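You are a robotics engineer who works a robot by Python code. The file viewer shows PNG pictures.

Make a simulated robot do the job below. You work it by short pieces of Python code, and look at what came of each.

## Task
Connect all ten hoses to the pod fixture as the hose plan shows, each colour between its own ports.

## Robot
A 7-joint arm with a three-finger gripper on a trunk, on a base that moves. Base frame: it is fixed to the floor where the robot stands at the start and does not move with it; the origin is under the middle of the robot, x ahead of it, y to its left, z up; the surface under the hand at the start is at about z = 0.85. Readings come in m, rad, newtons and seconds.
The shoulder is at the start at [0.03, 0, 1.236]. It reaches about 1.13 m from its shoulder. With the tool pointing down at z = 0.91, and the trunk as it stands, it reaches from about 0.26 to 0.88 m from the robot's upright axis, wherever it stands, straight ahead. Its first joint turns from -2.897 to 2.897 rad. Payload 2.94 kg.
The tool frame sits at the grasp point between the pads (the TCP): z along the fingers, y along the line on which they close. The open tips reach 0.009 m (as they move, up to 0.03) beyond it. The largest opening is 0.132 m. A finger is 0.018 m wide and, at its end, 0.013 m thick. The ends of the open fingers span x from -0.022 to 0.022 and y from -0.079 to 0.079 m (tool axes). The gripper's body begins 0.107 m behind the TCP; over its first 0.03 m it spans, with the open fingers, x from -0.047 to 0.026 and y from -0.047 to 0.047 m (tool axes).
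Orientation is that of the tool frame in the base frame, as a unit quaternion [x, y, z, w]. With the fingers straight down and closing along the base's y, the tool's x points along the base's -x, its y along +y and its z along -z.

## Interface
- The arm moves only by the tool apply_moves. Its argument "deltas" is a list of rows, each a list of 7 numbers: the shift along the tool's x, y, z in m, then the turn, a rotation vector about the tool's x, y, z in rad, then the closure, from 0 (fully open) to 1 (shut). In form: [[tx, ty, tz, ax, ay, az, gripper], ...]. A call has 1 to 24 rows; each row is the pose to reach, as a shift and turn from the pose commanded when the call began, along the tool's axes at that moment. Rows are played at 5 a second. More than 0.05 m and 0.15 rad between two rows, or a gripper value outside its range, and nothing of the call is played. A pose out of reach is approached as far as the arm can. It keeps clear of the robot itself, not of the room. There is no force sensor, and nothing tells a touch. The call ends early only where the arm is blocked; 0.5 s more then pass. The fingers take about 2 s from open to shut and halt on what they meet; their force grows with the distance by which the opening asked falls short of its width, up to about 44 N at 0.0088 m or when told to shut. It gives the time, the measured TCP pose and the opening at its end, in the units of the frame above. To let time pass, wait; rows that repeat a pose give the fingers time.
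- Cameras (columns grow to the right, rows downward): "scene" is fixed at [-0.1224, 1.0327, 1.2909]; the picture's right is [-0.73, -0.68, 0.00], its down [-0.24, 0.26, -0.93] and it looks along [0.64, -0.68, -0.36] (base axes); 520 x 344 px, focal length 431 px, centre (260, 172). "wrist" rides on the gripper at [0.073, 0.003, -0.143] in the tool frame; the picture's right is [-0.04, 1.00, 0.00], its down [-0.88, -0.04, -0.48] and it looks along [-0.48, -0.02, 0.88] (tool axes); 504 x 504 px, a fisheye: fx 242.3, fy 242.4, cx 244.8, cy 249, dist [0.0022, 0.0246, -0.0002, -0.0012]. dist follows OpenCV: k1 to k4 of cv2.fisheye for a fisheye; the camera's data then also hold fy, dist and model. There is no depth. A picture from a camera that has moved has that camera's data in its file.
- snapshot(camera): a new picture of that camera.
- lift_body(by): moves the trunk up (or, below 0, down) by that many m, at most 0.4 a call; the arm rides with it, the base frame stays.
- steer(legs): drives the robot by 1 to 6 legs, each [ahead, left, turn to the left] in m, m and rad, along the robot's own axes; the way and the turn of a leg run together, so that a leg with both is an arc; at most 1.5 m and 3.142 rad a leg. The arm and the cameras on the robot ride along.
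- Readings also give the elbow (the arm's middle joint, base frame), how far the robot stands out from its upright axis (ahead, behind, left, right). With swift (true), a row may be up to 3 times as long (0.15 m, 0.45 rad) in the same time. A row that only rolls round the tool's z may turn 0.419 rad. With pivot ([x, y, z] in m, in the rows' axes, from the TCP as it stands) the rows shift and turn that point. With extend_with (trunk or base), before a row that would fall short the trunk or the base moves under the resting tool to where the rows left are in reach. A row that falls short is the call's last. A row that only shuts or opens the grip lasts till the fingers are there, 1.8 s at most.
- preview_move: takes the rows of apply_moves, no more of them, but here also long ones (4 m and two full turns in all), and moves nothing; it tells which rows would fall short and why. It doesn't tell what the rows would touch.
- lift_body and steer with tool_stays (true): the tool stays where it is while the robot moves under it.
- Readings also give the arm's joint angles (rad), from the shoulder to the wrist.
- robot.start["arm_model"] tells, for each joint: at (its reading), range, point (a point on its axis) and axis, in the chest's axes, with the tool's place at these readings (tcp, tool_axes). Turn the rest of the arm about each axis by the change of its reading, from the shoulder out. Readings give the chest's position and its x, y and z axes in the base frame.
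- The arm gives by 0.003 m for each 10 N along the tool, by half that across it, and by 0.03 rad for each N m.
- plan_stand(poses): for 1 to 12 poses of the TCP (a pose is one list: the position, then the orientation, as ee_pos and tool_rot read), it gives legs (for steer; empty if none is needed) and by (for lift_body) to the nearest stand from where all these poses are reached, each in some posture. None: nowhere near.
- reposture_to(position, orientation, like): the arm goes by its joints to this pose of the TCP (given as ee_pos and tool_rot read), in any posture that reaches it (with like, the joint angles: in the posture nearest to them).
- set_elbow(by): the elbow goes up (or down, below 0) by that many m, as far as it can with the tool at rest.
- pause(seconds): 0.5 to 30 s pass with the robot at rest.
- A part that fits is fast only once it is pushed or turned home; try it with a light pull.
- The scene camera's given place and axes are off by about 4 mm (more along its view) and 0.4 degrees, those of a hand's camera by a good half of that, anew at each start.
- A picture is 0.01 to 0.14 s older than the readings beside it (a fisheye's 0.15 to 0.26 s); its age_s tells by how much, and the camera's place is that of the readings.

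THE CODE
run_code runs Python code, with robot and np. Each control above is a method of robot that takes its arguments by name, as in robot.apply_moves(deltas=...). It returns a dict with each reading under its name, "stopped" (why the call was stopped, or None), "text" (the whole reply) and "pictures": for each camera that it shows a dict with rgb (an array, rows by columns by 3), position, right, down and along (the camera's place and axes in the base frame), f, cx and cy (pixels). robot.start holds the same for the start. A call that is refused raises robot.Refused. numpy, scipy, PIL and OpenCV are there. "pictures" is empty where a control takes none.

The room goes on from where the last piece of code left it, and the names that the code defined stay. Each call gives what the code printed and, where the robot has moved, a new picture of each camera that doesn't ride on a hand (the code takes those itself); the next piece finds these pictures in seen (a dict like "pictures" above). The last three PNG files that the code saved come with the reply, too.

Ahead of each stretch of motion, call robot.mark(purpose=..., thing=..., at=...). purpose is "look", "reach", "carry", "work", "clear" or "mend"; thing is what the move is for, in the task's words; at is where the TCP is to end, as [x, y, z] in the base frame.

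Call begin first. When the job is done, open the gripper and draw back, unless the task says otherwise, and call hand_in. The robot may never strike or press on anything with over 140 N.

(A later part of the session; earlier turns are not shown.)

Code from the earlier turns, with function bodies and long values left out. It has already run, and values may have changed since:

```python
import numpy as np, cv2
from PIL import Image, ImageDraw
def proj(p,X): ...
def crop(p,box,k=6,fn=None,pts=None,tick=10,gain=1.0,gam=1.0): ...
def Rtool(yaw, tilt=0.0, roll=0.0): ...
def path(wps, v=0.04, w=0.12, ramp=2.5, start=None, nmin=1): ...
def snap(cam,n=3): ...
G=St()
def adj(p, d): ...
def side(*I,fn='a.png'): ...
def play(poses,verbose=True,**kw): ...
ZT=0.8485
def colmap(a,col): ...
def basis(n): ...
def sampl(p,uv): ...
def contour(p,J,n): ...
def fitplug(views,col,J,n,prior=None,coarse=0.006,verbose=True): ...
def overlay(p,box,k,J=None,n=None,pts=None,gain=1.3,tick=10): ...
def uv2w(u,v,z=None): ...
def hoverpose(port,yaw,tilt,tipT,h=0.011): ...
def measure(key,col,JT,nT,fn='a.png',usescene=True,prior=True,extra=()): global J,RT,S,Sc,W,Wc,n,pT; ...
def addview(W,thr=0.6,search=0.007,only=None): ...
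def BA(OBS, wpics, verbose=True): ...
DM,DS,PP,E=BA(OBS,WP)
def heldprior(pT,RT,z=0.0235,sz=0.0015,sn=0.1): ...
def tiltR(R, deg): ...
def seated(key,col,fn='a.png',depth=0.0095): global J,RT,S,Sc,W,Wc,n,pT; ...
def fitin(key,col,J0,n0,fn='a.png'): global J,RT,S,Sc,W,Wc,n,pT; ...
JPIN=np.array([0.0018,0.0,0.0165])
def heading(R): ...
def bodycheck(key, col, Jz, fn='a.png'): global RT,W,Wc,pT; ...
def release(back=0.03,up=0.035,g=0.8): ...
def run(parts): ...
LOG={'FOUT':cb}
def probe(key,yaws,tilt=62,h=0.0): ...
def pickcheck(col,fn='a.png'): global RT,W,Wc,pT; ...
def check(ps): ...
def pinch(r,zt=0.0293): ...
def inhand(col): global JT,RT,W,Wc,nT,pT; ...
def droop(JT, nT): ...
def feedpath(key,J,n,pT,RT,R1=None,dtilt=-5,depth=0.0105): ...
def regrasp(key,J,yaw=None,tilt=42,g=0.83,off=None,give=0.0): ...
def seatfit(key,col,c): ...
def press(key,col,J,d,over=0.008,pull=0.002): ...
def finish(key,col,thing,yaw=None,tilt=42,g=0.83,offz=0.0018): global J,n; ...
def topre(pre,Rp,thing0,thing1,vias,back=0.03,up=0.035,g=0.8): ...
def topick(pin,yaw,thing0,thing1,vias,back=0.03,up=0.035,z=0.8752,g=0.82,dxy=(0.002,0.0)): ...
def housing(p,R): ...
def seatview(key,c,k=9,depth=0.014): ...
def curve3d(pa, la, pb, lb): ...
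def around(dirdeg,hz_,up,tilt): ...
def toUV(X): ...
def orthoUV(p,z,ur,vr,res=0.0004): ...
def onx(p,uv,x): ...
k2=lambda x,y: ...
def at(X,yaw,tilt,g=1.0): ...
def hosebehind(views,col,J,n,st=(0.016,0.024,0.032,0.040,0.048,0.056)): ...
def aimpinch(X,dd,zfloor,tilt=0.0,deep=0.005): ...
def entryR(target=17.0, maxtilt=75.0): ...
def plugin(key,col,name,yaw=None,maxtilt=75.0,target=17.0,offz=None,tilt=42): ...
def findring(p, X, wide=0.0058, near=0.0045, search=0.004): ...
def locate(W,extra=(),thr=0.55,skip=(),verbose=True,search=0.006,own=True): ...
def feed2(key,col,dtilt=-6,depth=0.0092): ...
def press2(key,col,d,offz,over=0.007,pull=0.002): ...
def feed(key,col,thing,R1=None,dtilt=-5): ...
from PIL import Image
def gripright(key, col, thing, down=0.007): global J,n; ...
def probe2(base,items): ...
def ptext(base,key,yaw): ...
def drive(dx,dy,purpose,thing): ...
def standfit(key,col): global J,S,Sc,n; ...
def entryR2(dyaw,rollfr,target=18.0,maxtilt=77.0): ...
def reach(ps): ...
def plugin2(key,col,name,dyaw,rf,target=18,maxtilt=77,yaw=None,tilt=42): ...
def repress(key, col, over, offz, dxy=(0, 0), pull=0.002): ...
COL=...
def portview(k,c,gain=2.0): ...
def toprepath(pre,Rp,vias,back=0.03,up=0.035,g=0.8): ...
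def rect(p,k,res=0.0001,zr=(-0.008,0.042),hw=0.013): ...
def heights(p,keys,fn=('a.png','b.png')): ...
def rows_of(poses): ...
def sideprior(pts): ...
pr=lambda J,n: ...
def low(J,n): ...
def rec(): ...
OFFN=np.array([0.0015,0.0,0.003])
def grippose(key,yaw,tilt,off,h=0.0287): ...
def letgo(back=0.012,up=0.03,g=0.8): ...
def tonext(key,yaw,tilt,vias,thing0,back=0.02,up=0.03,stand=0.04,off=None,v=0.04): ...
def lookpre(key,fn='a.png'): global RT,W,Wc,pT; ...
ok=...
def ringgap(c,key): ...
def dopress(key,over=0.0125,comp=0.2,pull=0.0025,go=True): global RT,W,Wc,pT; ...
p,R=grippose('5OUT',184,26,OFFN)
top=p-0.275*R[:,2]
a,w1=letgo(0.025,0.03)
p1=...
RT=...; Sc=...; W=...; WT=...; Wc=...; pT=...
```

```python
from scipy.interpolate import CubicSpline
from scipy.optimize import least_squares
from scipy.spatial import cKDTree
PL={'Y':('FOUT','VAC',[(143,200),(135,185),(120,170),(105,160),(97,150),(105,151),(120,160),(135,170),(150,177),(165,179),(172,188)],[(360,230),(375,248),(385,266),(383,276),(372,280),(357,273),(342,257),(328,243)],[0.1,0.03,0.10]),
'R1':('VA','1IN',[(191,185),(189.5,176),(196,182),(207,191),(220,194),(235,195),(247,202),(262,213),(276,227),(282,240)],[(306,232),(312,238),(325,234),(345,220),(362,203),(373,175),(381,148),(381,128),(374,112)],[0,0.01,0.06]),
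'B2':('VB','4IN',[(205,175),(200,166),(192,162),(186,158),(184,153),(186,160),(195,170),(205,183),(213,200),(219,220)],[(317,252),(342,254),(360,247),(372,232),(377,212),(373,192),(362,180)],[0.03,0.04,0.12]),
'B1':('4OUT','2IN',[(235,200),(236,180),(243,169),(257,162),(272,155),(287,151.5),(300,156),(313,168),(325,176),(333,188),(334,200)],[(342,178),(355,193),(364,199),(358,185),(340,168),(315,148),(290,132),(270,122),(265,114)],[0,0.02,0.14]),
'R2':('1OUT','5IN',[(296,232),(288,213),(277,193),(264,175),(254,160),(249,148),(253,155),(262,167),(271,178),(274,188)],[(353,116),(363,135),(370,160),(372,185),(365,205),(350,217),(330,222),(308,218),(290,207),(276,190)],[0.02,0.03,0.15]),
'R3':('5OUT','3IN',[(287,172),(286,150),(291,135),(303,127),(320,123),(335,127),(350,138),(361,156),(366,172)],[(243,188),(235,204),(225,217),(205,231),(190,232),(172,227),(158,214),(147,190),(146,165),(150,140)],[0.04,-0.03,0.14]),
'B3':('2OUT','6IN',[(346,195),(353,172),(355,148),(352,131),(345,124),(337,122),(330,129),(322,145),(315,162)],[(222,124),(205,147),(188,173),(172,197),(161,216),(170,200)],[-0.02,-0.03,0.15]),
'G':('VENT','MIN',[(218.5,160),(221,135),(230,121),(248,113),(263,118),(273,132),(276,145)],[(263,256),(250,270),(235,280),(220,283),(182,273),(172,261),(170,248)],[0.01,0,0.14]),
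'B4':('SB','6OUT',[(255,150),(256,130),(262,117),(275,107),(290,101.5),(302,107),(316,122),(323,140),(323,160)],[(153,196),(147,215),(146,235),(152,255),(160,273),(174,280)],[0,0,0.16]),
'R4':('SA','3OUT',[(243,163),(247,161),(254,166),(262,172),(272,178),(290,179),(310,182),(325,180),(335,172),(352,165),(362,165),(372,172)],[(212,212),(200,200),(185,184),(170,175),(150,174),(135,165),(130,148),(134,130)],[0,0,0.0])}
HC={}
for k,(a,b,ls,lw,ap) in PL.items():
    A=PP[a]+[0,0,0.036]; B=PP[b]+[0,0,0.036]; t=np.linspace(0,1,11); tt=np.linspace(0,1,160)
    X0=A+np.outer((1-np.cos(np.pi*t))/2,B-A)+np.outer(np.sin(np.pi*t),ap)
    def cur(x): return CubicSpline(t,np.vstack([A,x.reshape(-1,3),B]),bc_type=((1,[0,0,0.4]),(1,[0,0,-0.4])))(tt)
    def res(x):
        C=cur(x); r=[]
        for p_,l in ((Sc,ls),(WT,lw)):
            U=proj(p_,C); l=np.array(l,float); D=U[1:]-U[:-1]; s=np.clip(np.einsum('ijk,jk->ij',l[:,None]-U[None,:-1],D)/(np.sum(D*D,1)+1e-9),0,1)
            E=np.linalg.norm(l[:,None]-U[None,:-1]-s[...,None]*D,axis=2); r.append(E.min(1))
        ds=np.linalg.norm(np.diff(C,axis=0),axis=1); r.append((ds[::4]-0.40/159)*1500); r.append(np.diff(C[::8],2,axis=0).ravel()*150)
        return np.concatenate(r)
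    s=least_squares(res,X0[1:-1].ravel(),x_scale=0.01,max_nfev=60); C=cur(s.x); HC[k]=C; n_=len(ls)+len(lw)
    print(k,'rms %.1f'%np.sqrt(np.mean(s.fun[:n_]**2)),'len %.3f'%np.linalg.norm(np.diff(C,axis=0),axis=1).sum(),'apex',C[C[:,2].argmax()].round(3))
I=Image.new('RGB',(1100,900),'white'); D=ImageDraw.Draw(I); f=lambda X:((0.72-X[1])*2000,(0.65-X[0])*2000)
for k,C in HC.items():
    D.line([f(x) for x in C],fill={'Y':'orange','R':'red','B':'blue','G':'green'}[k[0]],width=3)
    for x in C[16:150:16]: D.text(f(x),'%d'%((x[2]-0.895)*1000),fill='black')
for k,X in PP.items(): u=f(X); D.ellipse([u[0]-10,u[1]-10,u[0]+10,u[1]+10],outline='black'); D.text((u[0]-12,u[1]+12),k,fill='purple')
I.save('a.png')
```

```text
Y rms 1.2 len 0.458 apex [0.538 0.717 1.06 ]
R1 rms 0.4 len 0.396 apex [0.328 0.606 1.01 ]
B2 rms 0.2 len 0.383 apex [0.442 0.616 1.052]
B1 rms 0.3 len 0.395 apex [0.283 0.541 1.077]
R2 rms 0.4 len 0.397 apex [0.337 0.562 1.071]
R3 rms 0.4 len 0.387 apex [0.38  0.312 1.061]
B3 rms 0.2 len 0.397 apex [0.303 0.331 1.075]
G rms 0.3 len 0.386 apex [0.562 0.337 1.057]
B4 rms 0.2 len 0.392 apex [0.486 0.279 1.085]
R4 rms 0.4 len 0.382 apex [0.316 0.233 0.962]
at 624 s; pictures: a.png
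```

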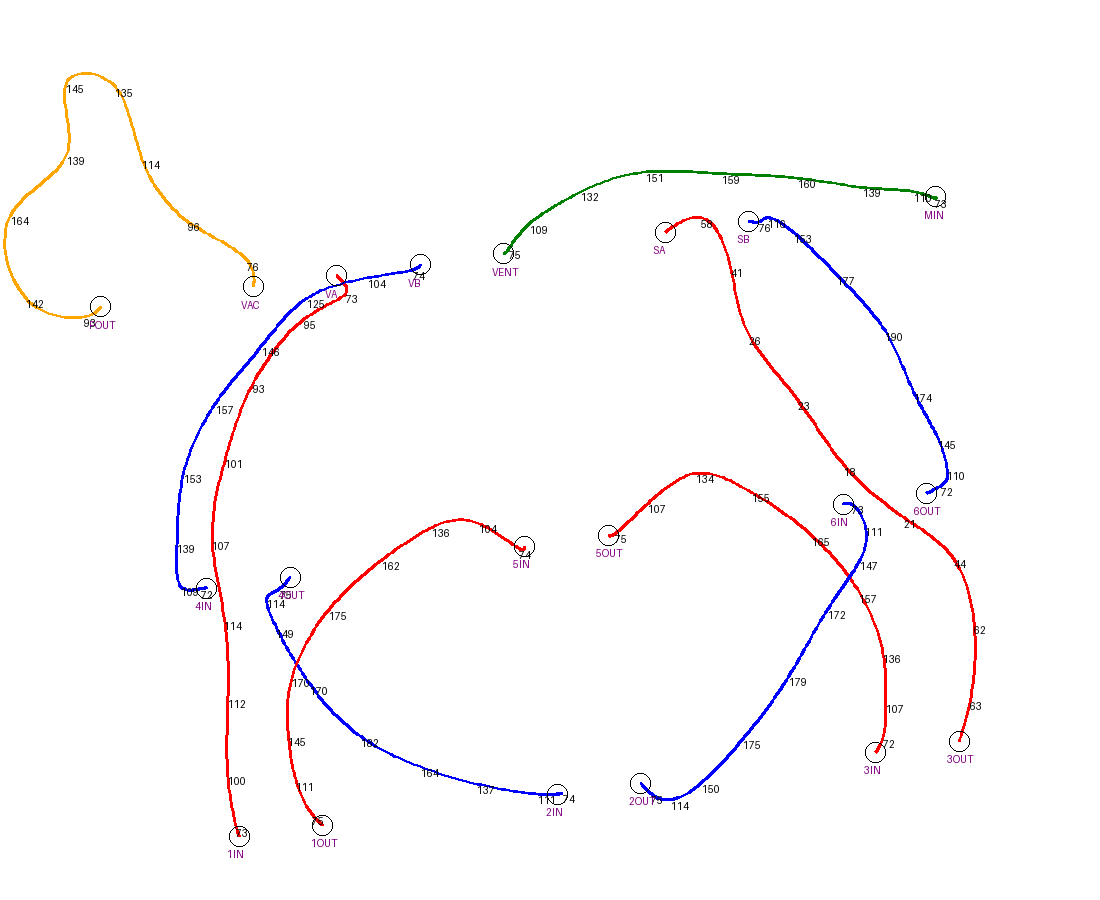

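```python
def handboxes(w=0.026):
    B=[]
    for z0,z1,yi,yo in ((0.002,0.029,w/2,w/2+0.016),(-0.025,0.002,w/2+0.001,w/2+0.021),(-0.06,-0.025,w/2+0.003,w/2+0.026),(-0.107,-0.06,w/2+0.008,0.047)):
        B.append(((-0.022,yi,z0),(0.022,yo,z1))); B.append(((-0.009,-yo,z0),(0.009,-yi,z1)))
    B+=[((-0.047,-0.047,-0.17),(0.026,0.047,-0.107)),((-0.073,-0.02,-0.165),(-0.047,0.02,-0.115)),((0.06,-0.015,-0.172),(0.097,0.021,-0.135)),((0.026,-0.008,-0.185),(0.065,0.01,-0.165)),((-0.045,-0.045,-0.33),(0.045,0.045,-0.17))]
    B=np.array(B); return (B[:,0]+B[:,1])/2,(B[:,1]-B[:,0])/2
HBc,HBh=handboxes()
e_u=np.array([0.1305,-0.9914,0]); e_v=np.array([0.9914,0.1305,0])
ang=np.linspace(0,2*np.pi,16,endpoint=False)
CUP=np.vstack([(PP[k+'IN']+PP[k+'OUT'])/2+0.045*e_v+np.c_[0.0175*np.cos(ang),0.0175*np.sin(ang),0*ang+0.02] for k in '123456'])
def obst(key=None):
    O={k:C[::2] for k,C in HC.items()}; O['cups']=CUP
    O['plugs']=np.vstack([PP[k]+np.c_[0.0045*np.cos(ang[::4]),0.0045*np.sin(ang[::4]),0*ang[::4]+z] for k in PP if k!=key for z in (0.012,0.024)])
    O['stand']=np.array([uv2w(u,355+z*460,ZT+z) for u in np.arange(-540,-140,25) for z in np.arange(0,0.28,0.025)])
    return O
def clear(ps,O):
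    names=list(O); X=np.vstack([O[k] for k in names]); lab=np.concatenate([[i]*len(O[k]) for i,k in enumerate(names)]); best=(9,None,None)
    for i,(p,R) in enumerate([(q[0],q[1]) for q in ps]):
        Q=np.abs(((X-p)@R)[:,None]-HBc)-HBh; d=np.linalg.norm(np.maximum(Q,0),axis=2)+np.minimum(Q.max(2),0)-0.0025; j=np.unravel_index(d.argmin(),d.shape)
        if d[j]<best[0]: best=(d[j],names[lab[j[0]]],int(j[1]),i)
    return best
for key,ys in (('5OUT',range(150,260,8)),('5IN',range(150,290,8)),('VENT',range(150,260,8)),('VB',range(150,260,8)),('VA',range(150,290,8)),('VAC',range(60,290,10)),('1IN',range(80,230,10)),('1OUT',range(140,300,10)),('2IN',range(120,260,10))):
    O=obst(key); out=[]
    for yaw in ys:
        for tilt in (20,27,34,42):
            p,R=grippose(key,yaw,tilt,np.zeros(3)); c=clear([(p-s*R[:,2],R) for s in np.r_[-0.002,np.arange(0.015,0.2,0.02)]],O); out.append((round(c[0]*1000),yaw,tilt,c[1],c[2]))
    out.sort(reverse=True); print(key,out[:7])
```

```text
5OUT [(2, 182, 27, 'R2', 4), (1, 174, 42, 'B1', 8), (1, 174, 34, 'R2', 4), (0, 190, 20, 'B3', 10), (0, 182, 34, 'B3', 8), (0, 182, 20, 'cups', 0), (0, 174, 27, 'cups', 0)]
5IN [(5, 190, 27, 'R2', 0), (4, 198, 34, 'R3', 5), (2, 198, 27, 'R3', 5), (2, 198, 20, 'R3', 5), (2, 190, 34, 'B1', 8), (2, 190, 20, 'R2', 0), (1, 286, 27, 'R3', 10)]
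VENT [(5, 198, 34, 'B2', 2), (5, 198, 27, 'B2', 4), (5, 190, 42, 'R2', 8), (5, 190, 34, 'B2', 4), (4, 206, 27, 'B2', 2), (4, 206, 20, 'B2', 2), (4, 190, 27, 'B2', 4)]
VB [(4, 254, 20, 'plugs', 0), (2, 246, 20, 'G', 7), (1, 206, 34, 'G', 5), (-1, 206, 27, 'R1', 4), (-1, 198, 34, 'R1', 4), (-2, 214, 34, 'G', 5), (-2, 214, 27, 'G', 5)]
VA [(1, 278, 34, 'R1', 0), (1, 270, 34, 'R1', 0), (1, 262, 34, 'R1', 0), (-1, 278, 27, 'R1', 0), (-1, 270, 27, 'R1', 0), (-2, 278, 20, 'R1', 0), (-2, 262, 27, 'R1', 0)]
VAC [(-3, 270, 42, 'R1', 0), (-4, 110, 34, 'B2', 8), (-4, 60, 27, 'Y', 2), (-6, 280, 42, 'R1', 0), (-6, 260, 42, 'B2', 1), (-7, 270, 34, 'R1', 2), (-7, 260, 34, 'R1', 2)]
1IN [(8, 140, 42, 'plugs', 1), (6, 180, 42, 'plugs', 1), (6, 180, 34, 'plugs', 1), (6, 140, 34, 'cups', 0), (6, 130, 42, 'cups', 0), (5, 190, 42, 'R2', 3), (5, 190, 34, 'R2', 3)]
1OUT [(6, 190, 42, 'R1', 2), (6, 190, 34, 'R1', 2), (5, 200, 42, 'R1', 2), (5, 200, 34, 'R1', 2), (5, 200, 27, 'R1', 2), (5, 180, 42, 'R1', 2), (4, 240, 42, 'B1', 8)]
2IN [(8, 140, 42, 'plugs', 1), (6, 190, 42, 'B3', 3), (6, 190, 34, 'B3', 3), (6, 180, 42, 'plugs', 1), (6, 180, 34, 'plugs', 1), (6, 180, 27, 'plugs', 1), (5, 130, 42, 'B1', 8)]
at 624 s; pictures: none, as the robot has not moved
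```

```python
p,R=grippose('5OUT',181,29,OFFN); pre=p-0.04*R[:,2]
ps=path([(p-0.17*R[:,2],R,0.81),(pre,R,0.81)],v=0.035,ramp=2)
print(clear([(q+OFFN,Q) for q,Q,g in ps],obst('5OUT')))
if check(ps+[(p,R,0.8)]):
    play(ps); lookpre('5OUT')
```

```text
(np.float64(0.009230430755633737), 'B3', 8, 7)
t=625.8 p=[0.3574 0.4162 0.9737] err(mm)=[ 1.7 -0.3  1. ] rot(deg)=[-0.31  0.15 -0.25] w=0.0263 q=[-1.12  0.07  0.9   1.68 -1.09  0.51  2.08]
locate [] shift [0. 0. 0.] rms 0.00
true-cmd [1.  0.7 2.6]
at 626 s; pictures: scene, a.png
```

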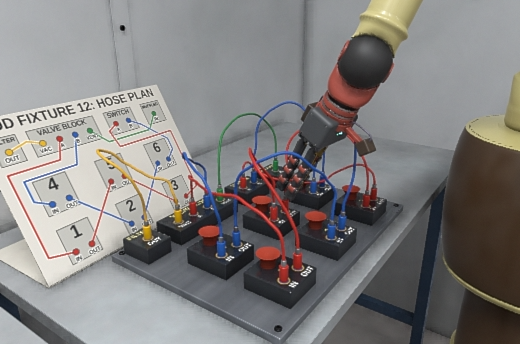

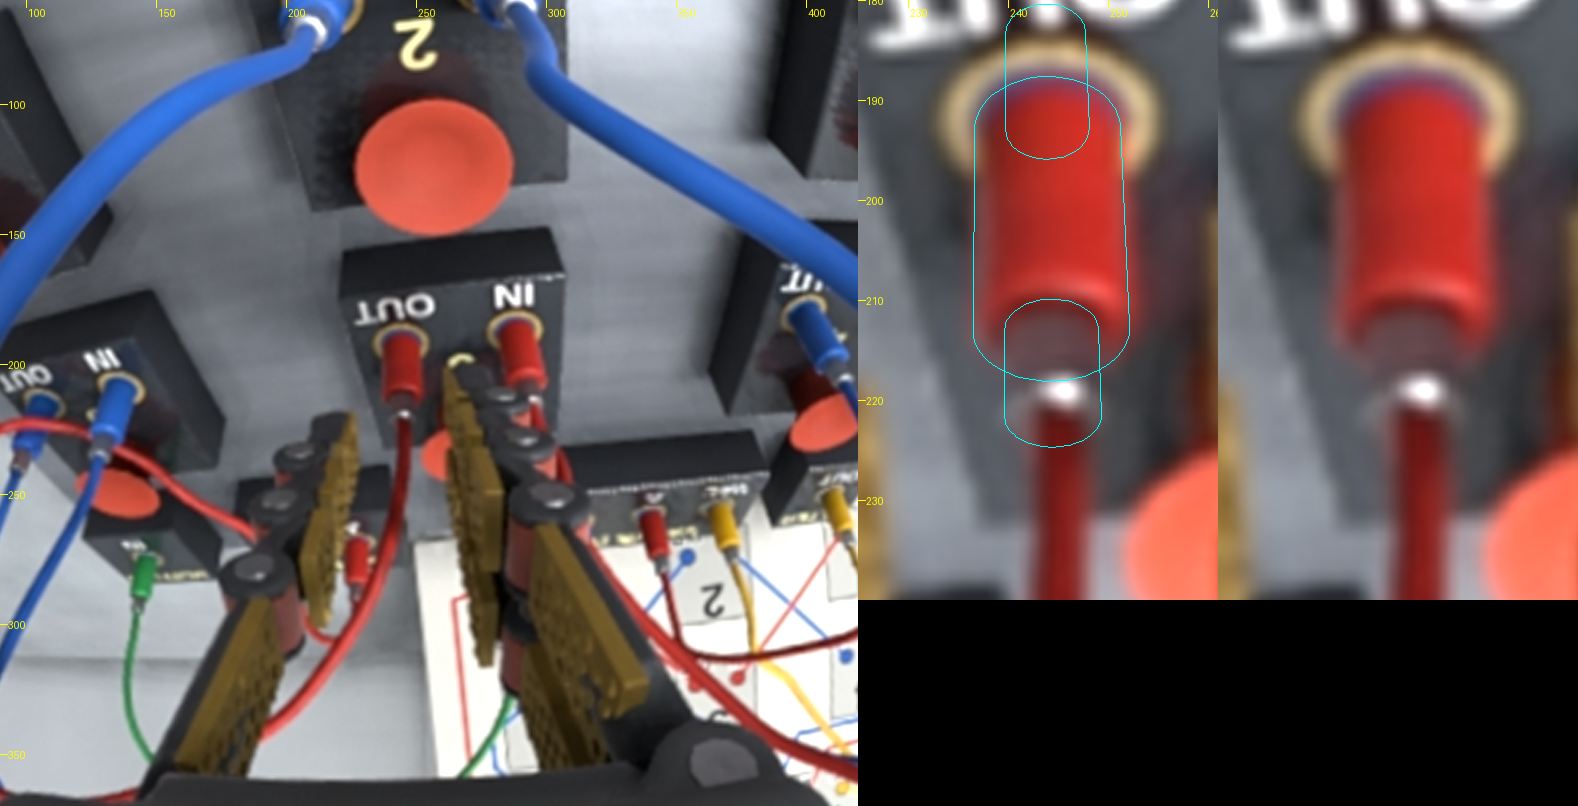

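```python
print(findring(adj(W,DM),PP['5OUT'],search=0.005),findring(adj(W,DM),PP['5IN'],search=0.005))
Wc,pT,RT=locate(W,extra=[('5OUT',np.array([244.3,191.6]))]); print((pT-G.cp)*1000)
dopress('5OUT')
```

```text
(array([244.16667634, 191.65533538]), 0.44341784715652466) (array([287.94494985, 186.8794326 ]), 0.3749353885650635)
locate ['5OUT'] shift [ 0.8 -0.3  0.8] rms 0.06
[1.87904492 0.31713891 3.46170123]
t=627.8 p=[0.3759 0.4166 0.9383] err(mm)=[1.2 0.1 0.8] rot(deg)=[-0.34  0.15 -0.14] w=0.0142 q=[-1.09  0.12  0.96  1.6  -1.17  0.48  2.13]
t=628.9 p=[0.3756 0.4169 0.9378] err(mm)=[-1.2  0.3 12.8] rot(deg)=[-0.45 -0.33 -0.17] w=0.0142 q=[-1.09  0.14  0.96  1.58 -1.16  0.49  2.13]
t=629.6 p=[0.3759 0.4169 0.9379] err(mm)=[ 1.2  0.4 -1.4] rot(deg)=[-0.56  0.14 -0.2 ] w=0.0142 q=[-1.09  0.12  0.96  1.6  -1.16  0.49  2.13]
travel 0.7 (cam 0.9)
at 630 s; pictures: scene, a.png
```

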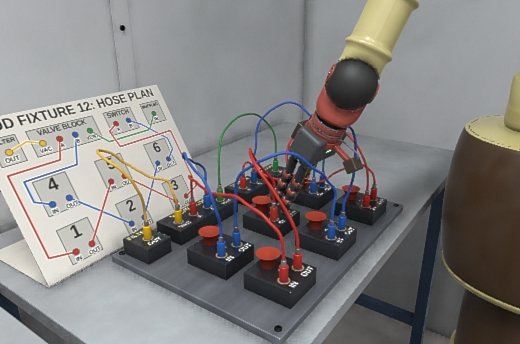

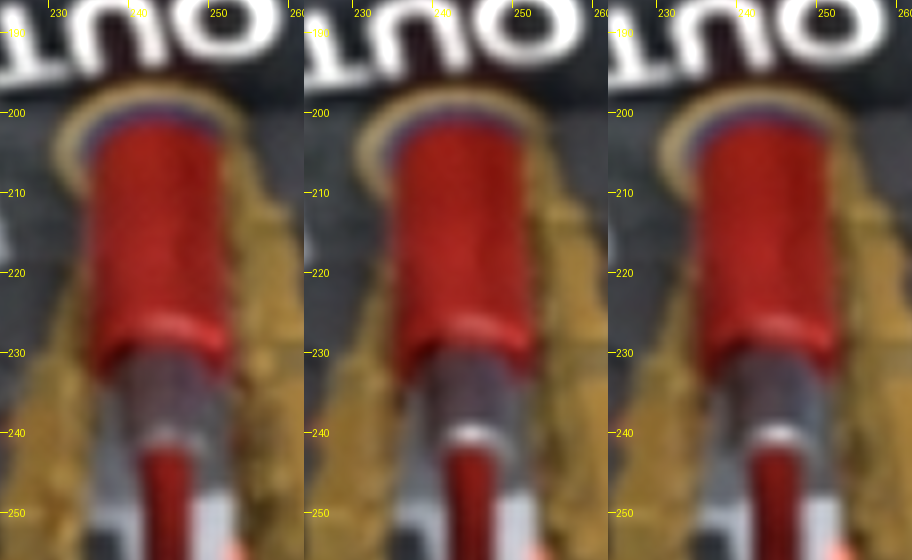

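```python
R=G.cR; c=G.cp.copy(); h=-R[:,2]*[1,1,0]; h/=np.linalg.norm(h); y=R[:,1]; rest=c+[0,0,-0.0025]
robot.mark(purpose='work',thing='red plug in 5OUT',at=[float(x) for x in rest])
ps=path([(rest+[0,0,-0.013]-h*0.0035,R,1.0),(rest+[0,0,-0.017]-h*0.001,R,1.0)],v=0.004,ramp=1.0); play(ps+ps[-1:])
ca=locate(snap('wrist',4),skip=('5OUT',),verbose=False)
side(*[crop(k[0],(224,186,262,256),10,gain=1.3,tick=10) for k in (G.c0,LOG['5OUT'],ca)])
```

```text
t=631.3 p=[0.3759 0.4177 0.938 ] err(mm)=[ 0.2  1.1 18.2] rot(deg)=[-0.36 -0.66 -0.5 ] w=0.0142 q=[-1.09  0.13  0.98  1.57 -1.17  0.5   2.15]
at 631 s; pictures: scene, a.png
```

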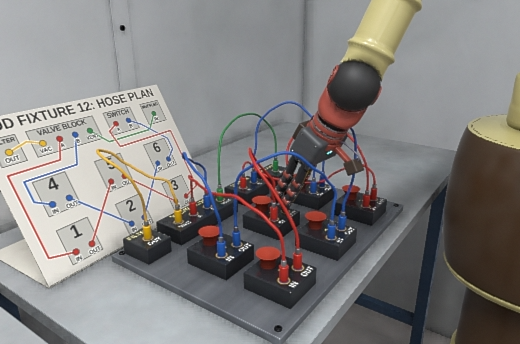

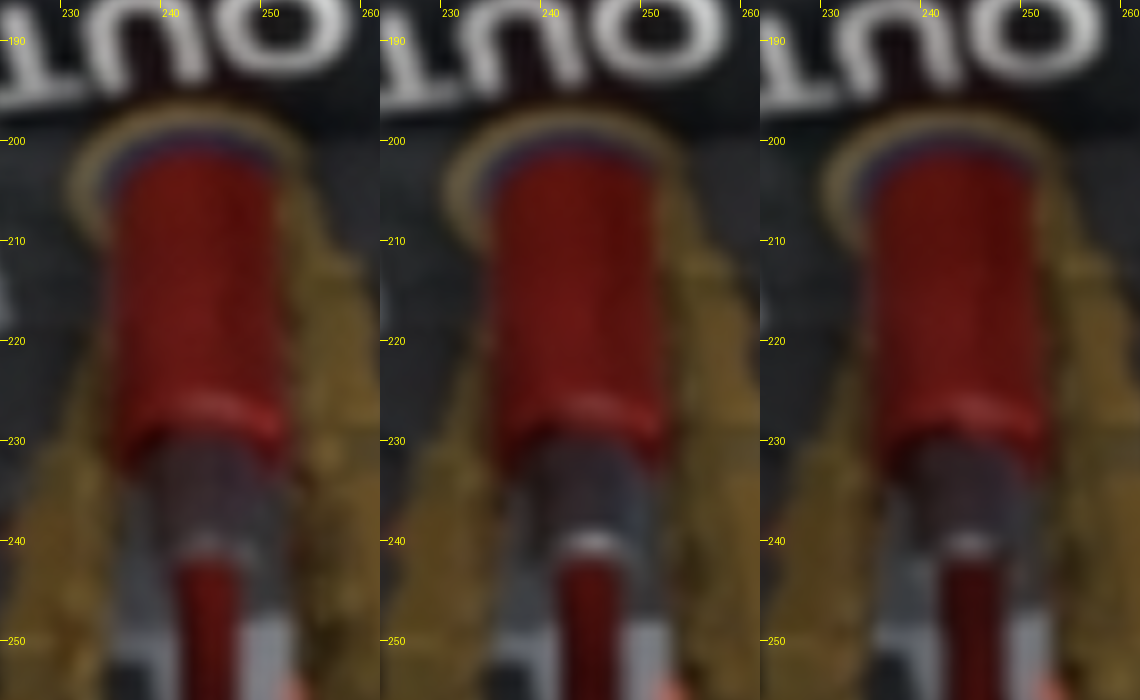

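```python
def nextplug(key,yaw,tilt,thing0,mids=(),out=0.065,inn=0.07,stand=0.035,rest=None,off=None,g=0.81,go=True):
    off=OFFN if off is None else off; c0=G.cp+[0,0,-0.0025] if rest is None else rest
    p,R=grippose(key,yaw,tilt,off); pre=p-stand*R[:,2]; a=([] if rest is None else [(c0+[0,0,-0.005],G.cR,1.0)])+[(c0,G.cR,g)]*3
    p1=path([(c0-out*G.cR[:,2],G.cR,g)]+[(q,Q,g) for q,Q in mids]+[(p-inn*R[:,2],R,g),(pre,R,g)],start=a[-1],v=0.033,w=0.13,ramp=1.8)
    dense=path([(c0-out*G.cR[:,2],G.cR,g)]+[(q,Q,g) for q,Q in mids]+[(p-inn*R[:,2],R,g),(p,R,g)],start=a[-1],v=0.008,w=0.04,ramp=1)
    O=obst(key); O['plugs']=O['plugs'][np.linalg.norm(O['plugs'][:,:2]-(c0+off+G.cR@JPIN)[:2],axis=1)>0.012]
    cs=[clear([(q+off,Q)],O) for q,Q,_ in dense]; print(len(p1),' '.join('%d%s'%(c[0]*1000,c[1] if c[0]<0.002 else '') for c in cs))
    if not check(a+p1+[(p,R,g)]) or not go: return False
    k=max(2,min(len(p1)//3,4))
    return run([(('clear',thing0),a+p1[:k]),(('reach','%s plug in %s'%(COL[key],key)),p1[k:])])
def lookpre(key,fn='a.png'):
    global W,Wc,pT,RT
    W=snap('wrist',4); uv,sc=findring(adj(W,DM),PP[key],search=0.004); Wc,pT,RT=locate(W,extra=[(key,uv)] if sc>0.3 else [],skip=tuple(PP),own=False); u=proj(Wc,PP[key]); print('ring %.2f'%sc,'true-cmd',((pT-G.cp)*1000).round(1))
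    J0=PP[key]+[0,0,0.026]
    side(crop(W,(90,60,420,370),2.6,gain=1.4,tick=50),overlay(Wc,(u[0]-18,u[1]-12,u[0]+18,u[1]+48),10,J0,np.array([0,0,-1.0]),gain=1.6),crop(Wc,(u[0]-18,u[1]-12,u[0]+18,u[1]+48),10,gain=1.6,tick=0),fn=fn)
nextplug('5IN',193,29,'red plug in 5OUT',rest=rest,out=0.07,inn=0.075,go=False)
```

```text
7 3 5 6 7 9 9 9 10 15 17 13 12 13 13 14 10 9 9 8 7 8 8 7 5 5
at 631 s; pictures: scene
```

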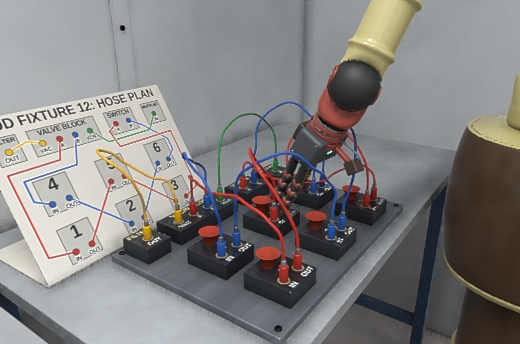

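```python
if nextplug('5IN',193,29,'red plug in 5OUT',rest=rest,out=0.06,inn=0.065): lookpre('5IN')
```

```text
7 3 5 6 7 9 9 9 9 10 6 3 4 5 8 8 8 8 7 8 8 7 5 5
t=633.1 p=[0.3635 0.4157 0.9658] err(mm)=[ 2.8 -0.5  2.1] rot(deg)=[-0.43  0.17  0.19] w=0.0253 q=[-1.11  0.07  0.93  1.65 -1.1   0.51  2.08]
t=634.6 p=[0.3537 0.4531 0.9703] err(mm)=[ 0.4 -0.3  2. ] rot(deg)=[-0.39 -0.21  0.07] w=0.0253 q=[-1.14  0.07  0.93  1.63 -1.16  0.44  1.96]
locate ['5IN'] shift [0.2 1.4 0.5] rms 0.08
ring 0.31 true-cmd [1.9 1.4 2.5]
at 635 s; pictures: scene, a.png
```

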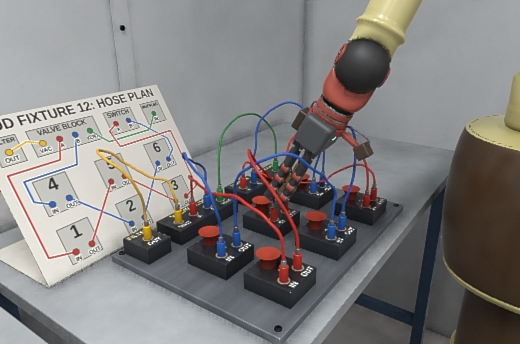

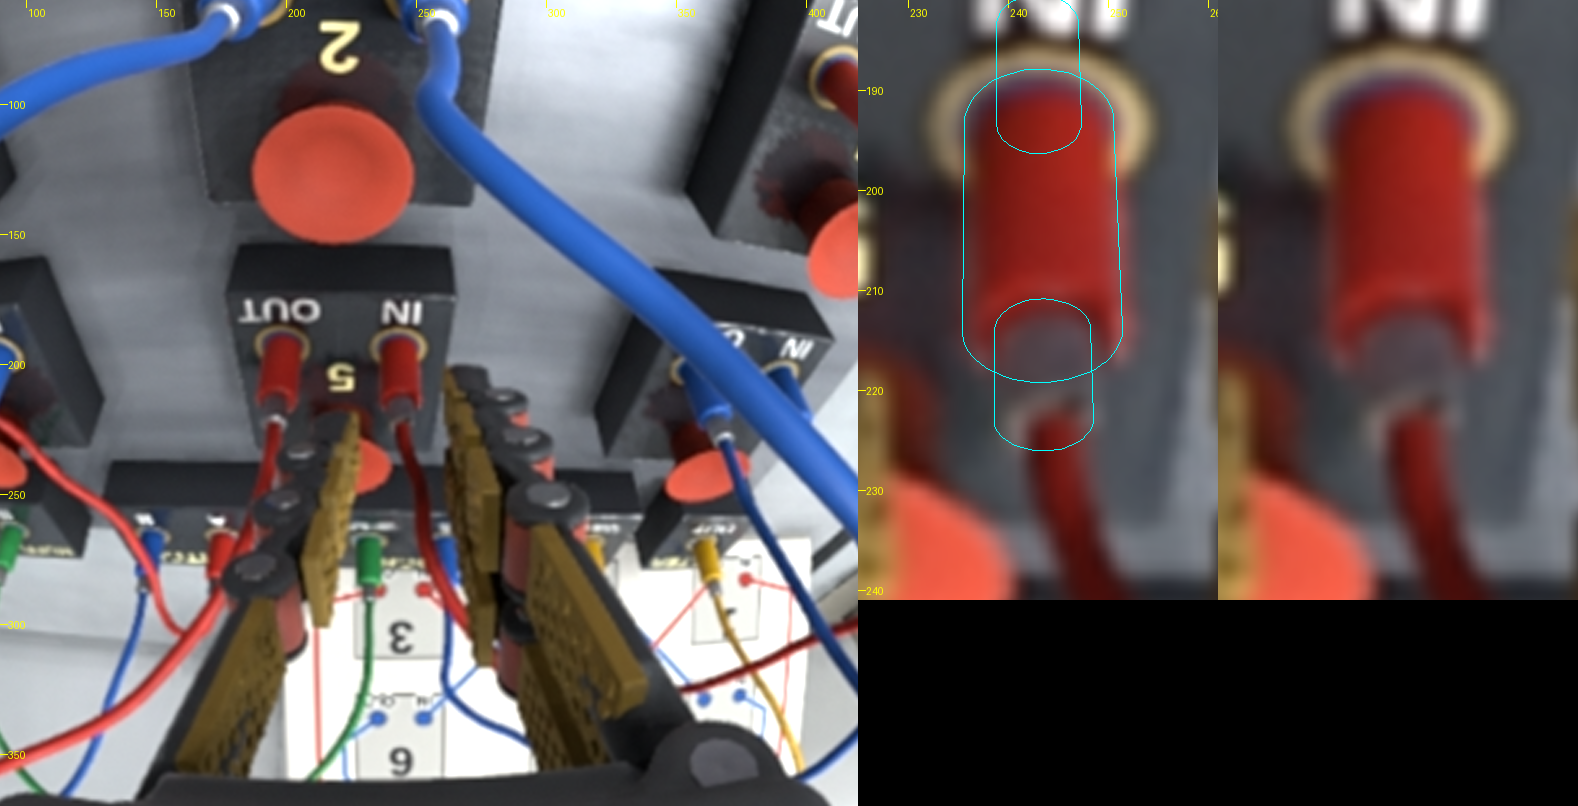

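```python
dopress('5IN',over=0.0135,comp=0.15)
```

```text
t=636.9 p=[0.3698 0.4564 0.9376] err(mm)=[ 0.4  0.6 -0.4] rot(deg)=[ 0.09 -0.01 -0.05] w=0.0138 q=[-1.1   0.09  1.03  1.52 -1.23  0.41  2.01]
t=638.2 p=[0.3698 0.4569 0.9381] err(mm)=[-1.3  0.7 13.6] rot(deg)=[-0.31 -0.17 -0.28] w=0.0138 q=[-1.1   0.12  1.01  1.51 -1.2   0.41  1.98]
t=638.9 p=[0.3703 0.4569 0.9383] err(mm)=[ 0.9  1.1 -2.1] rot(deg)=[-0.35  0.64 -0.02] w=0.0138 q=[-1.1   0.1   1.01  1.53 -1.19  0.4   1.97]
travel 0.1 (cam 0.7)
at 639 s; pictures: scene, a.png
```

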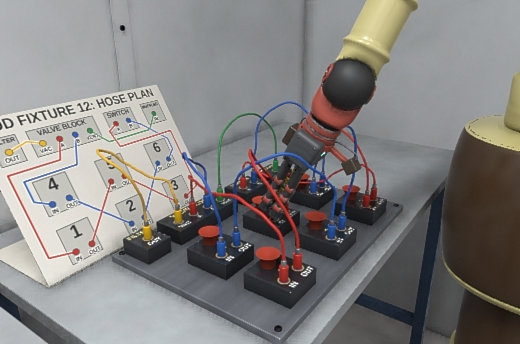

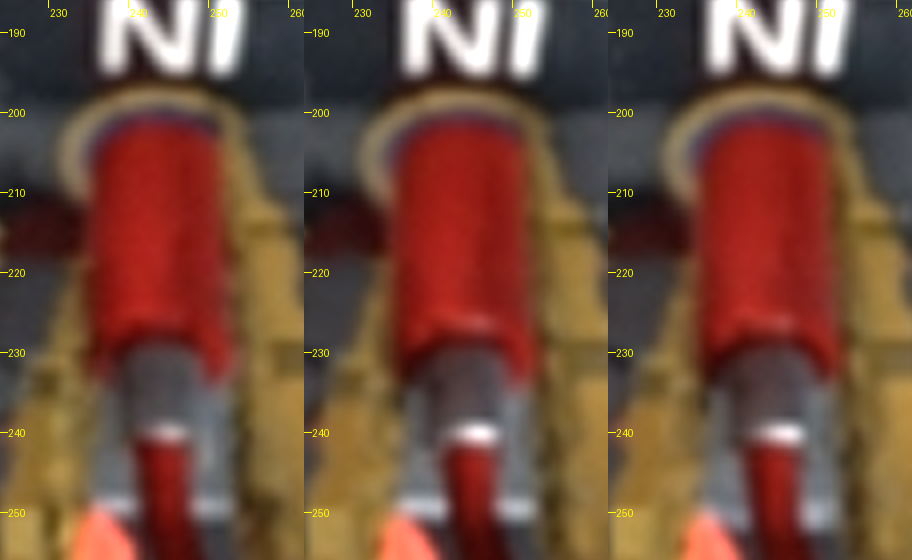

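```python
nextplug('VENT',197,30,'red plug in 5IN',mids=[(np.array([0.355,0.44,1.065]),Rtool(192,29))],out=0.08,inn=0.13,go=False)
O=obst('VA'); out=[]
for yaw in range(190,262,6):
    for tilt in (24,30,36,42):
        p,R=grippose('VA',yaw,tilt,np.zeros(3)); ps=[(p-s*R[:,2],R) for s in np.r_[-0.002,np.arange(0.01,0.16,0.012)]]
        out.append((yaw,tilt,{k:int(clear(ps,{k:O[k]})[0]*1000) for k in ('R1','B2','G','R2','plugs')}))
for o in out:
    if o[1] in (30,42): print(o)
```

```text
13 4 5 8 8 9 9 9 10 12 15 18 23 26 28 28 28 30 32 33 32 30 28 26 25 23 23 26 30 35 38 42 46 49 44 37 30 24 19 14 11 10 9 8 8 8 8 7 5 5
(190, 30, {'R1': -13, 'B2': 0, 'G': 44, 'R2': -8, 'plugs': 6})
(190, 42, {'R1': -4, 'B2': 5, 'G': 46, 'R2': -25, 'plugs': 6})
(196, 30, {'R1': -10, 'B2': 0, 'G': 43, 'R2': -6, 'plugs': 5})
(196, 42, {'R1': -1, 'B2': 4, 'G': 43, 'R2': -18, 'plugs': 5})
(202, 30, {'R1': -7, 'B2': -2, 'G': 41, 'R2': -9, 'plugs': 5})
(202, 42, {'R1': 2, 'B2': 3, 'G': 41, 'R2': -12, 'plugs': 5})
(208, 30, {'R1': -4, 'B2': -5, 'G': 37, 'R2': -8, 'plugs': 3})
(208, 42, {'R1': 6, 'B2': 0, 'G': 37, 'R2': -10, 'plugs': 3})
(214, 30, {'R1': -3, 'B2': -6, 'G': 32, 'R2': -1, 'plugs': 2})
(214, 42, {'R1': 5, 'B2': -2, 'G': 32, 'R2': -8, 'plugs': 2})
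(220, 30, {'R1': -2, 'B2': -9, 'G': 27, 'R2': 9, 'plugs': 0})
(220, 42, {'R1': 5, 'B2': -5, 'G': 26, 'R2': -3, 'plugs': 1})
(226, 30, {'R1': -1, 'B2': -10, 'G': 24, 'R2': 21, 'plugs': -1})
(226, 42, {'R1': 5, 'B2': -8, 'G': 20, 'R2': 2, 'plugs': 1})
(232, 30, {'R1': -2, 'B2': -11, 'G': 22, 'R2': 29, 'plugs': 0})
(232, 42, {'R1': 4, 'B2': -10, 'G': 15, 'R2': 11, 'plugs': 3})
(238, 30, {'R1': 0, 'B2': -9, 'G': 21, 'R2': 34, 'plugs': 1})
(238, 42, {'R1': 4, 'B2': -10, 'G': 10, 'R2': 21, 'plugs': 5})
(244, 30, {'R1': 0, 'B2': -7, 'G': 20, 'R2': 40, 'plugs': 2})
(244, 42, {'R1': 4, 'B2': -9, 'G': 6, 'R2': 32, 'plugs': 7})
(250, 30, {'R1': -1, 'B2': -4, 'G': 13, 'R2': 47, 'plugs': 4})
(250, 42, {'R1': 3, 'B2': -6, 'G': 3, 'R2': 42, 'plugs': 8})
(256, 30, {'R1': 0, 'B2': 0, 'G': 9, 'R2': 54, 'plugs': 5})
(256, 42, {'R1': 3, 'B2': -2, 'G': 0, 'R2': 53, 'plugs': 9})
at 639 s; pictures: scene
```

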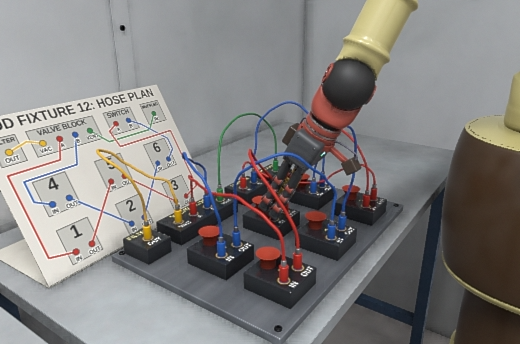

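```python
if nextplug('VENT',197,30,'red plug in 5IN',mids=[(np.array([0.36,0.44,1.05]),Rtool(192,29))],out=0.07,inn=0.11): lookpre('VENT')
u=proj(Wc,PP['VB']); ims=[]
for k in ('SB','SA','VB','VA','VAC','FOUT'):
    u=proj(Wc,PP[k]); ims.append(crop(Wc,(u[0]-20,u[1]-14,u[0]+26,u[1]+42),5.5,gain=1.6,tick=0))
side(*ims,fn='b.png')
```

```text
12 4 5 8 9 9 9 8 8 9 12 15 18 20 20 21 23 24 23 21 19 17 14 14 18 23 26 29 34 38 41 42 34 28 22 16 12 10 10 9 9 8 9 6 5 5
t=640.8 p=[0.3434 0.4468 1.0246] err(mm)=[2.6 1.7 2.5] rot(deg)=[-0.24  0.2   0.11] w=0.0255 q=[-1.15 -0.02  0.87  1.7  -1.    0.48  1.8 ]
t=642.8 p=[0.4988 0.463  0.9688] err(mm)=[-0.4  0.8  0.9] rot(deg)=[-0.65  0.15 -0.02] w=0.0255 q=[-0.89  0.24  0.86  1.44 -1.06  0.33  1.57]
locate ['VENT'] shift [-1.   0.8 -0.8] rms 0.08
ring 0.93 true-cmd [0.7 2.4 3. ]
at 643 s; pictures: scene, a.png, b.png
```

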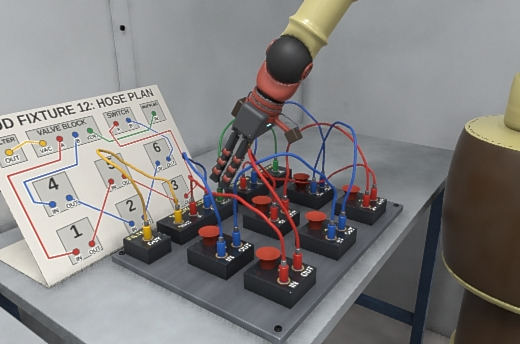

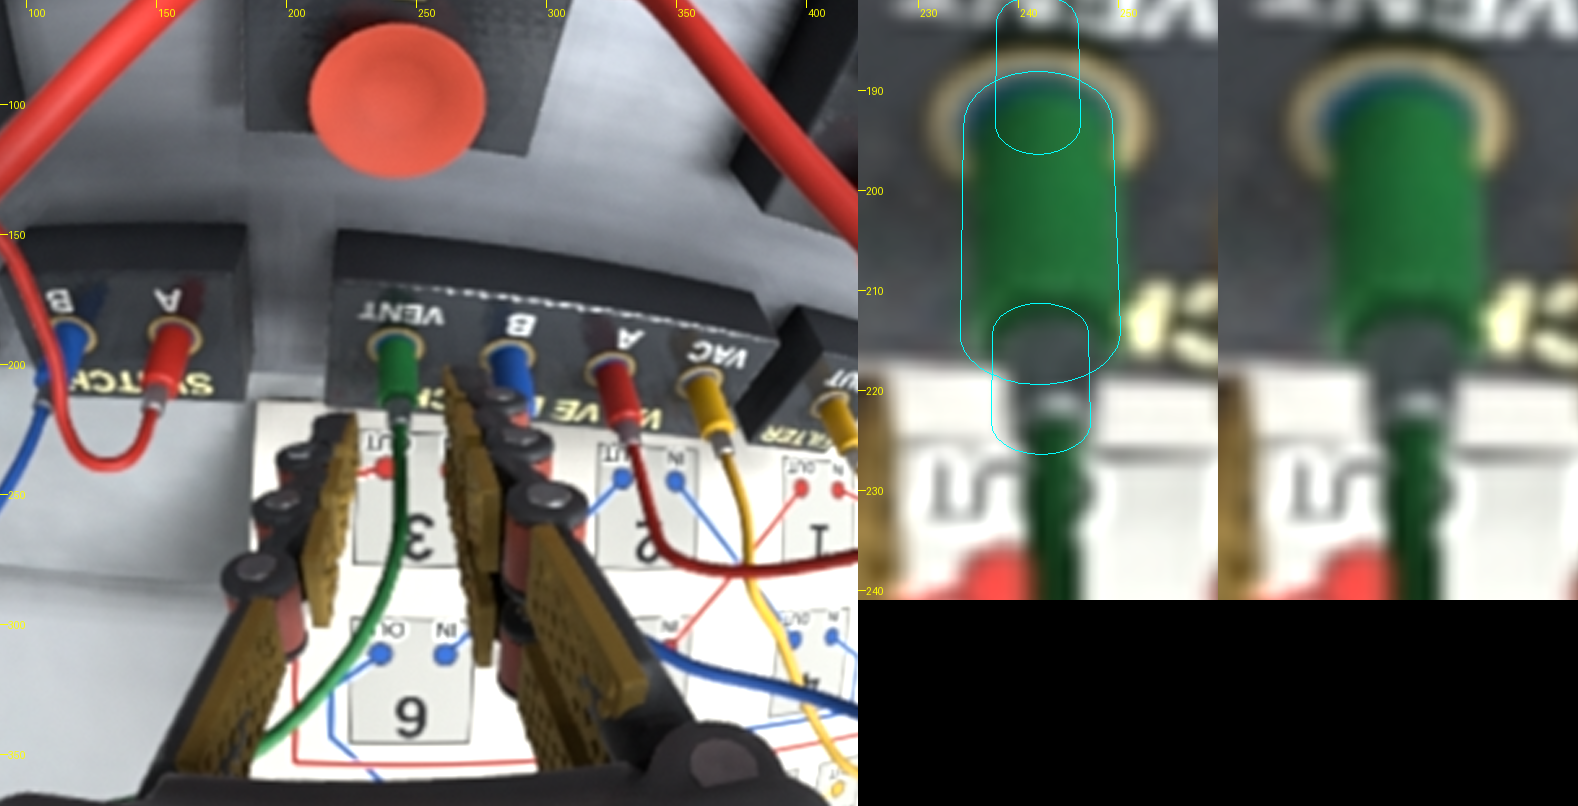

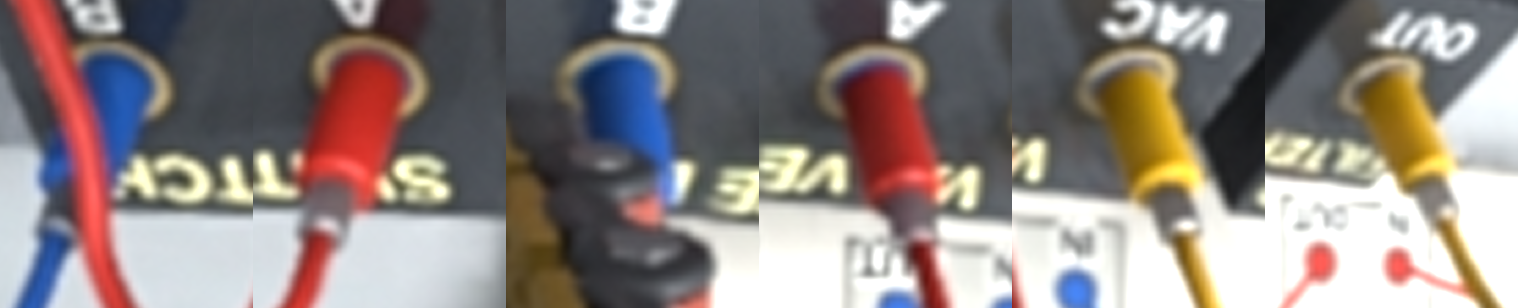

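```python
dopress('VENT',over=0.0135,comp=0.17)
```

```text
t=644.7 p=[0.5176 0.4653 0.9394] err(mm)=[0.9 0.3 1.8] rot(deg)=[-0.38  0.07 -0.08] w=0.0140 q=[-0.87  0.3   0.9   1.35 -1.11  0.31  1.6 ]
t=646.0 p=[0.5174 0.4667 0.9386] err(mm)=[-1.2  1.2 14.5] rot(deg)=[ 0.12 -0.11 -0.06] w=0.0140 q=[-0.87  0.31  0.9   1.34 -1.11  0.3   1.6 ]
t=647.0 p=[0.5177 0.4666 0.9387] err(mm)=[ 1.   1.6 -0.7] rot(deg)=[ 0.18  0.27 -0.04] w=0.0140 q=[-0.87  0.3   0.91  1.35 -1.14  0.3   1.63]
travel 0.8 (cam 0.7)
at 647 s; pictures: scene, a.png
```

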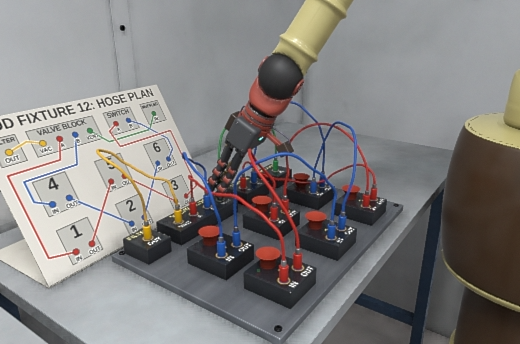

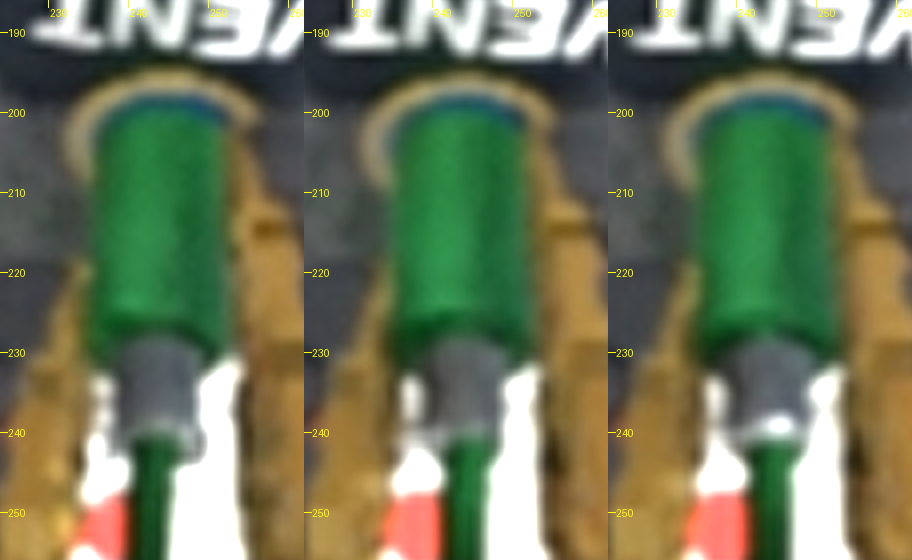

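```python
if nextplug('VB',208,34,'green plug in VENT',out=0.055,inn=0.06): lookpre('VB')
```

```text
6 7 6 5 5 6 7 9 12 12 9 7 6 6 7 4 1R1 0R1 1R1 1R1 0R1 0R1 0G
t=649.0 p=[0.502  0.4569 0.9691] err(mm)=[ 0.1 -1.2  1.5] rot(deg)=[-0.11 -0.03 -0.12] w=0.0252 q=[-0.88  0.23  0.89  1.43 -1.1   0.32  1.6 ]
t=650.9 p=[0.4937 0.4991 0.9668] err(mm)=[1.  0.9 0.7] rot(deg)=[-0.44 -0.03 -0.05] w=0.0252 q=[-0.91  0.18  1.03  1.31 -1.28  0.25  1.63]
locate ['VB'] shift [-0.2  0.2 -0. ] rms 0.02
ring 0.93 true-cmd [1.4 0.8 2.2]
at 651 s; pictures: scene, a.png
```

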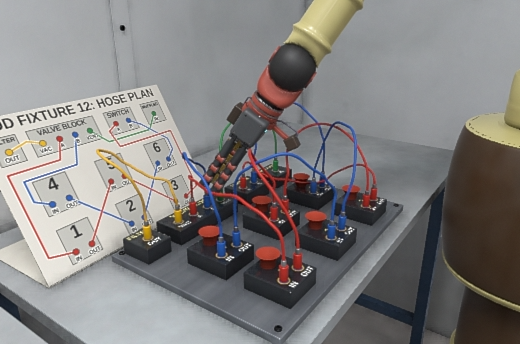

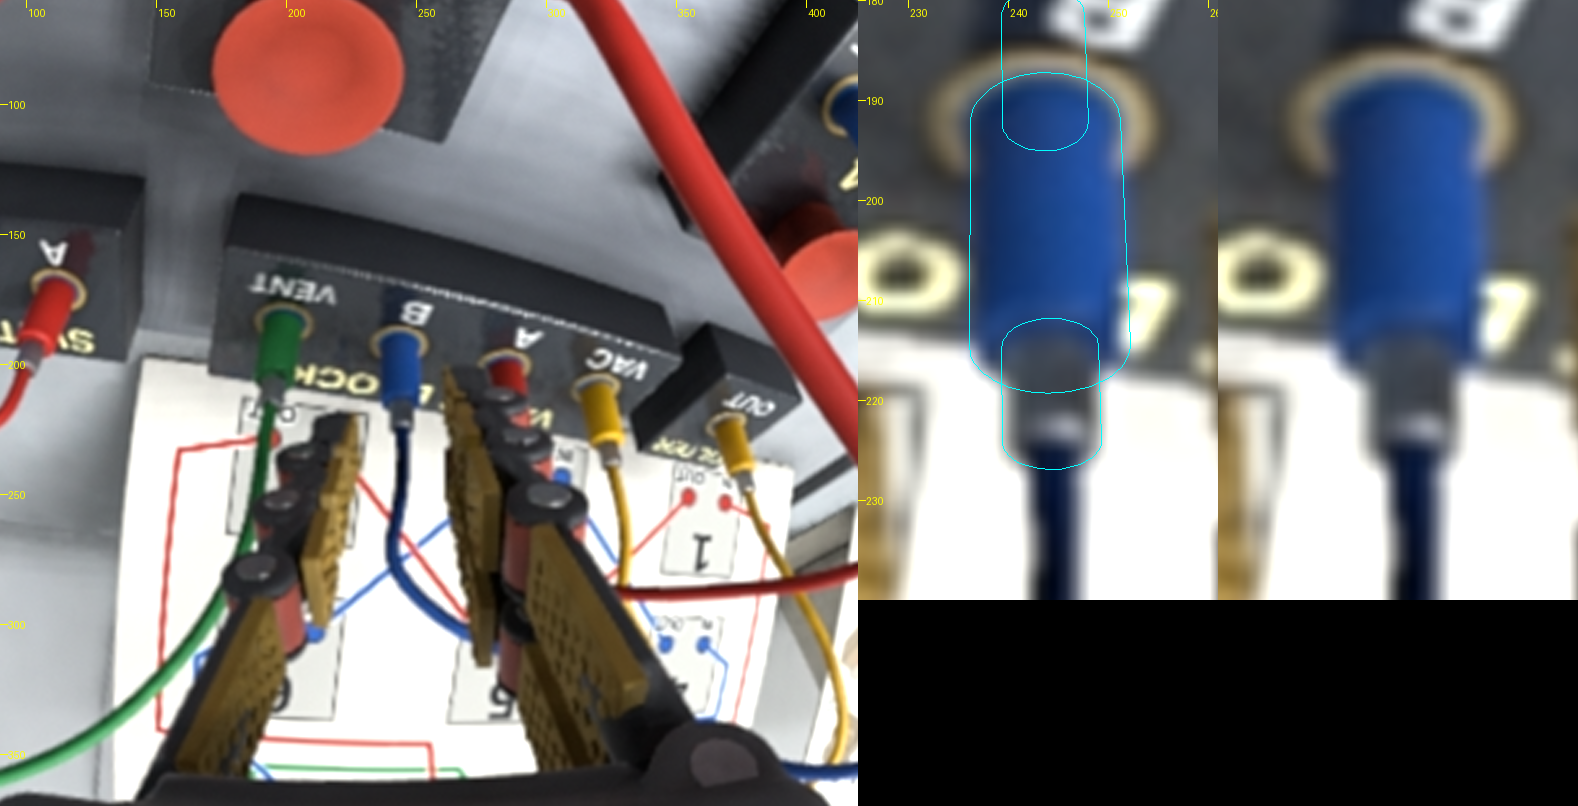

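```python
dopress('VB',over=0.013,comp=0.17)
for yaw,tilt in ((208,42),(214,40),(220,38),(202,42)):
    print(yaw,tilt); nextplug('VA',yaw,tilt,'blue plug in VB',out=0.06,inn=0.065,go=False)
```

```text
t=653.6 p=[0.511  0.5066 0.9377] err(mm)=[ 0.9 -0.   0.2] rot(deg)=[-0.3  -0.11 -0.03] w=0.0141 q=[-0.9   0.25  1.07  1.2  -1.31  0.24  1.65]
t=654.8 p=[0.5109 0.5066 0.9373] err(mm)=[-0.8 -0.9 12.8] rot(deg)=[-0.21 -0.2  -0.25] w=0.0132 q=[-0.9   0.26  1.07  1.19 -1.31  0.24  1.65]
t=655.8 p=[0.5112 0.5066 0.9375] err(mm)=[ 1.1 -0.  -2.1] rot(deg)=[-0.11  0.17 -0.05] w=0.0132 q=[-0.89  0.24  1.08  1.2  -1.31  0.23  1.65]
travel 0.4 (cam 0.4)
208 42
6 0G 0G 0G 0G 0B2 0B2 0B2 3 9 6 1R2 -1R2 -5R2 -6R2 -9R2 -13R2 -13R2 -13R2 -13R2 -12R2 -12R2 -9R2 -8R2
214 40
6 0G 0G 0G 0G 0B2 0B2 0B2 3 8 10 5 2 0R2 -2R2 -3R2 -5R2 -5R2 -5R2 -5R2 -6R2 -4R2 -5R2 -4R2
220 38
7 1G 0G 0G 1G 1B2 2 2 4 8 11 9 7 3 0B2 2 2 1B2 -1B2 -1B2 -1B2 -2B2 -3B2 -5B2
202 42
7 0G 0G 0G 0G 0B2 0B2 0B2 3 8 7 2 0R2 -4R2 -6R2 -10R2 -13R2 -13R2 -13R2 -13R2 -13R2 -12R2 -10R2 -8R2 -11R2
at 656 s; pictures: scene, a.png
```

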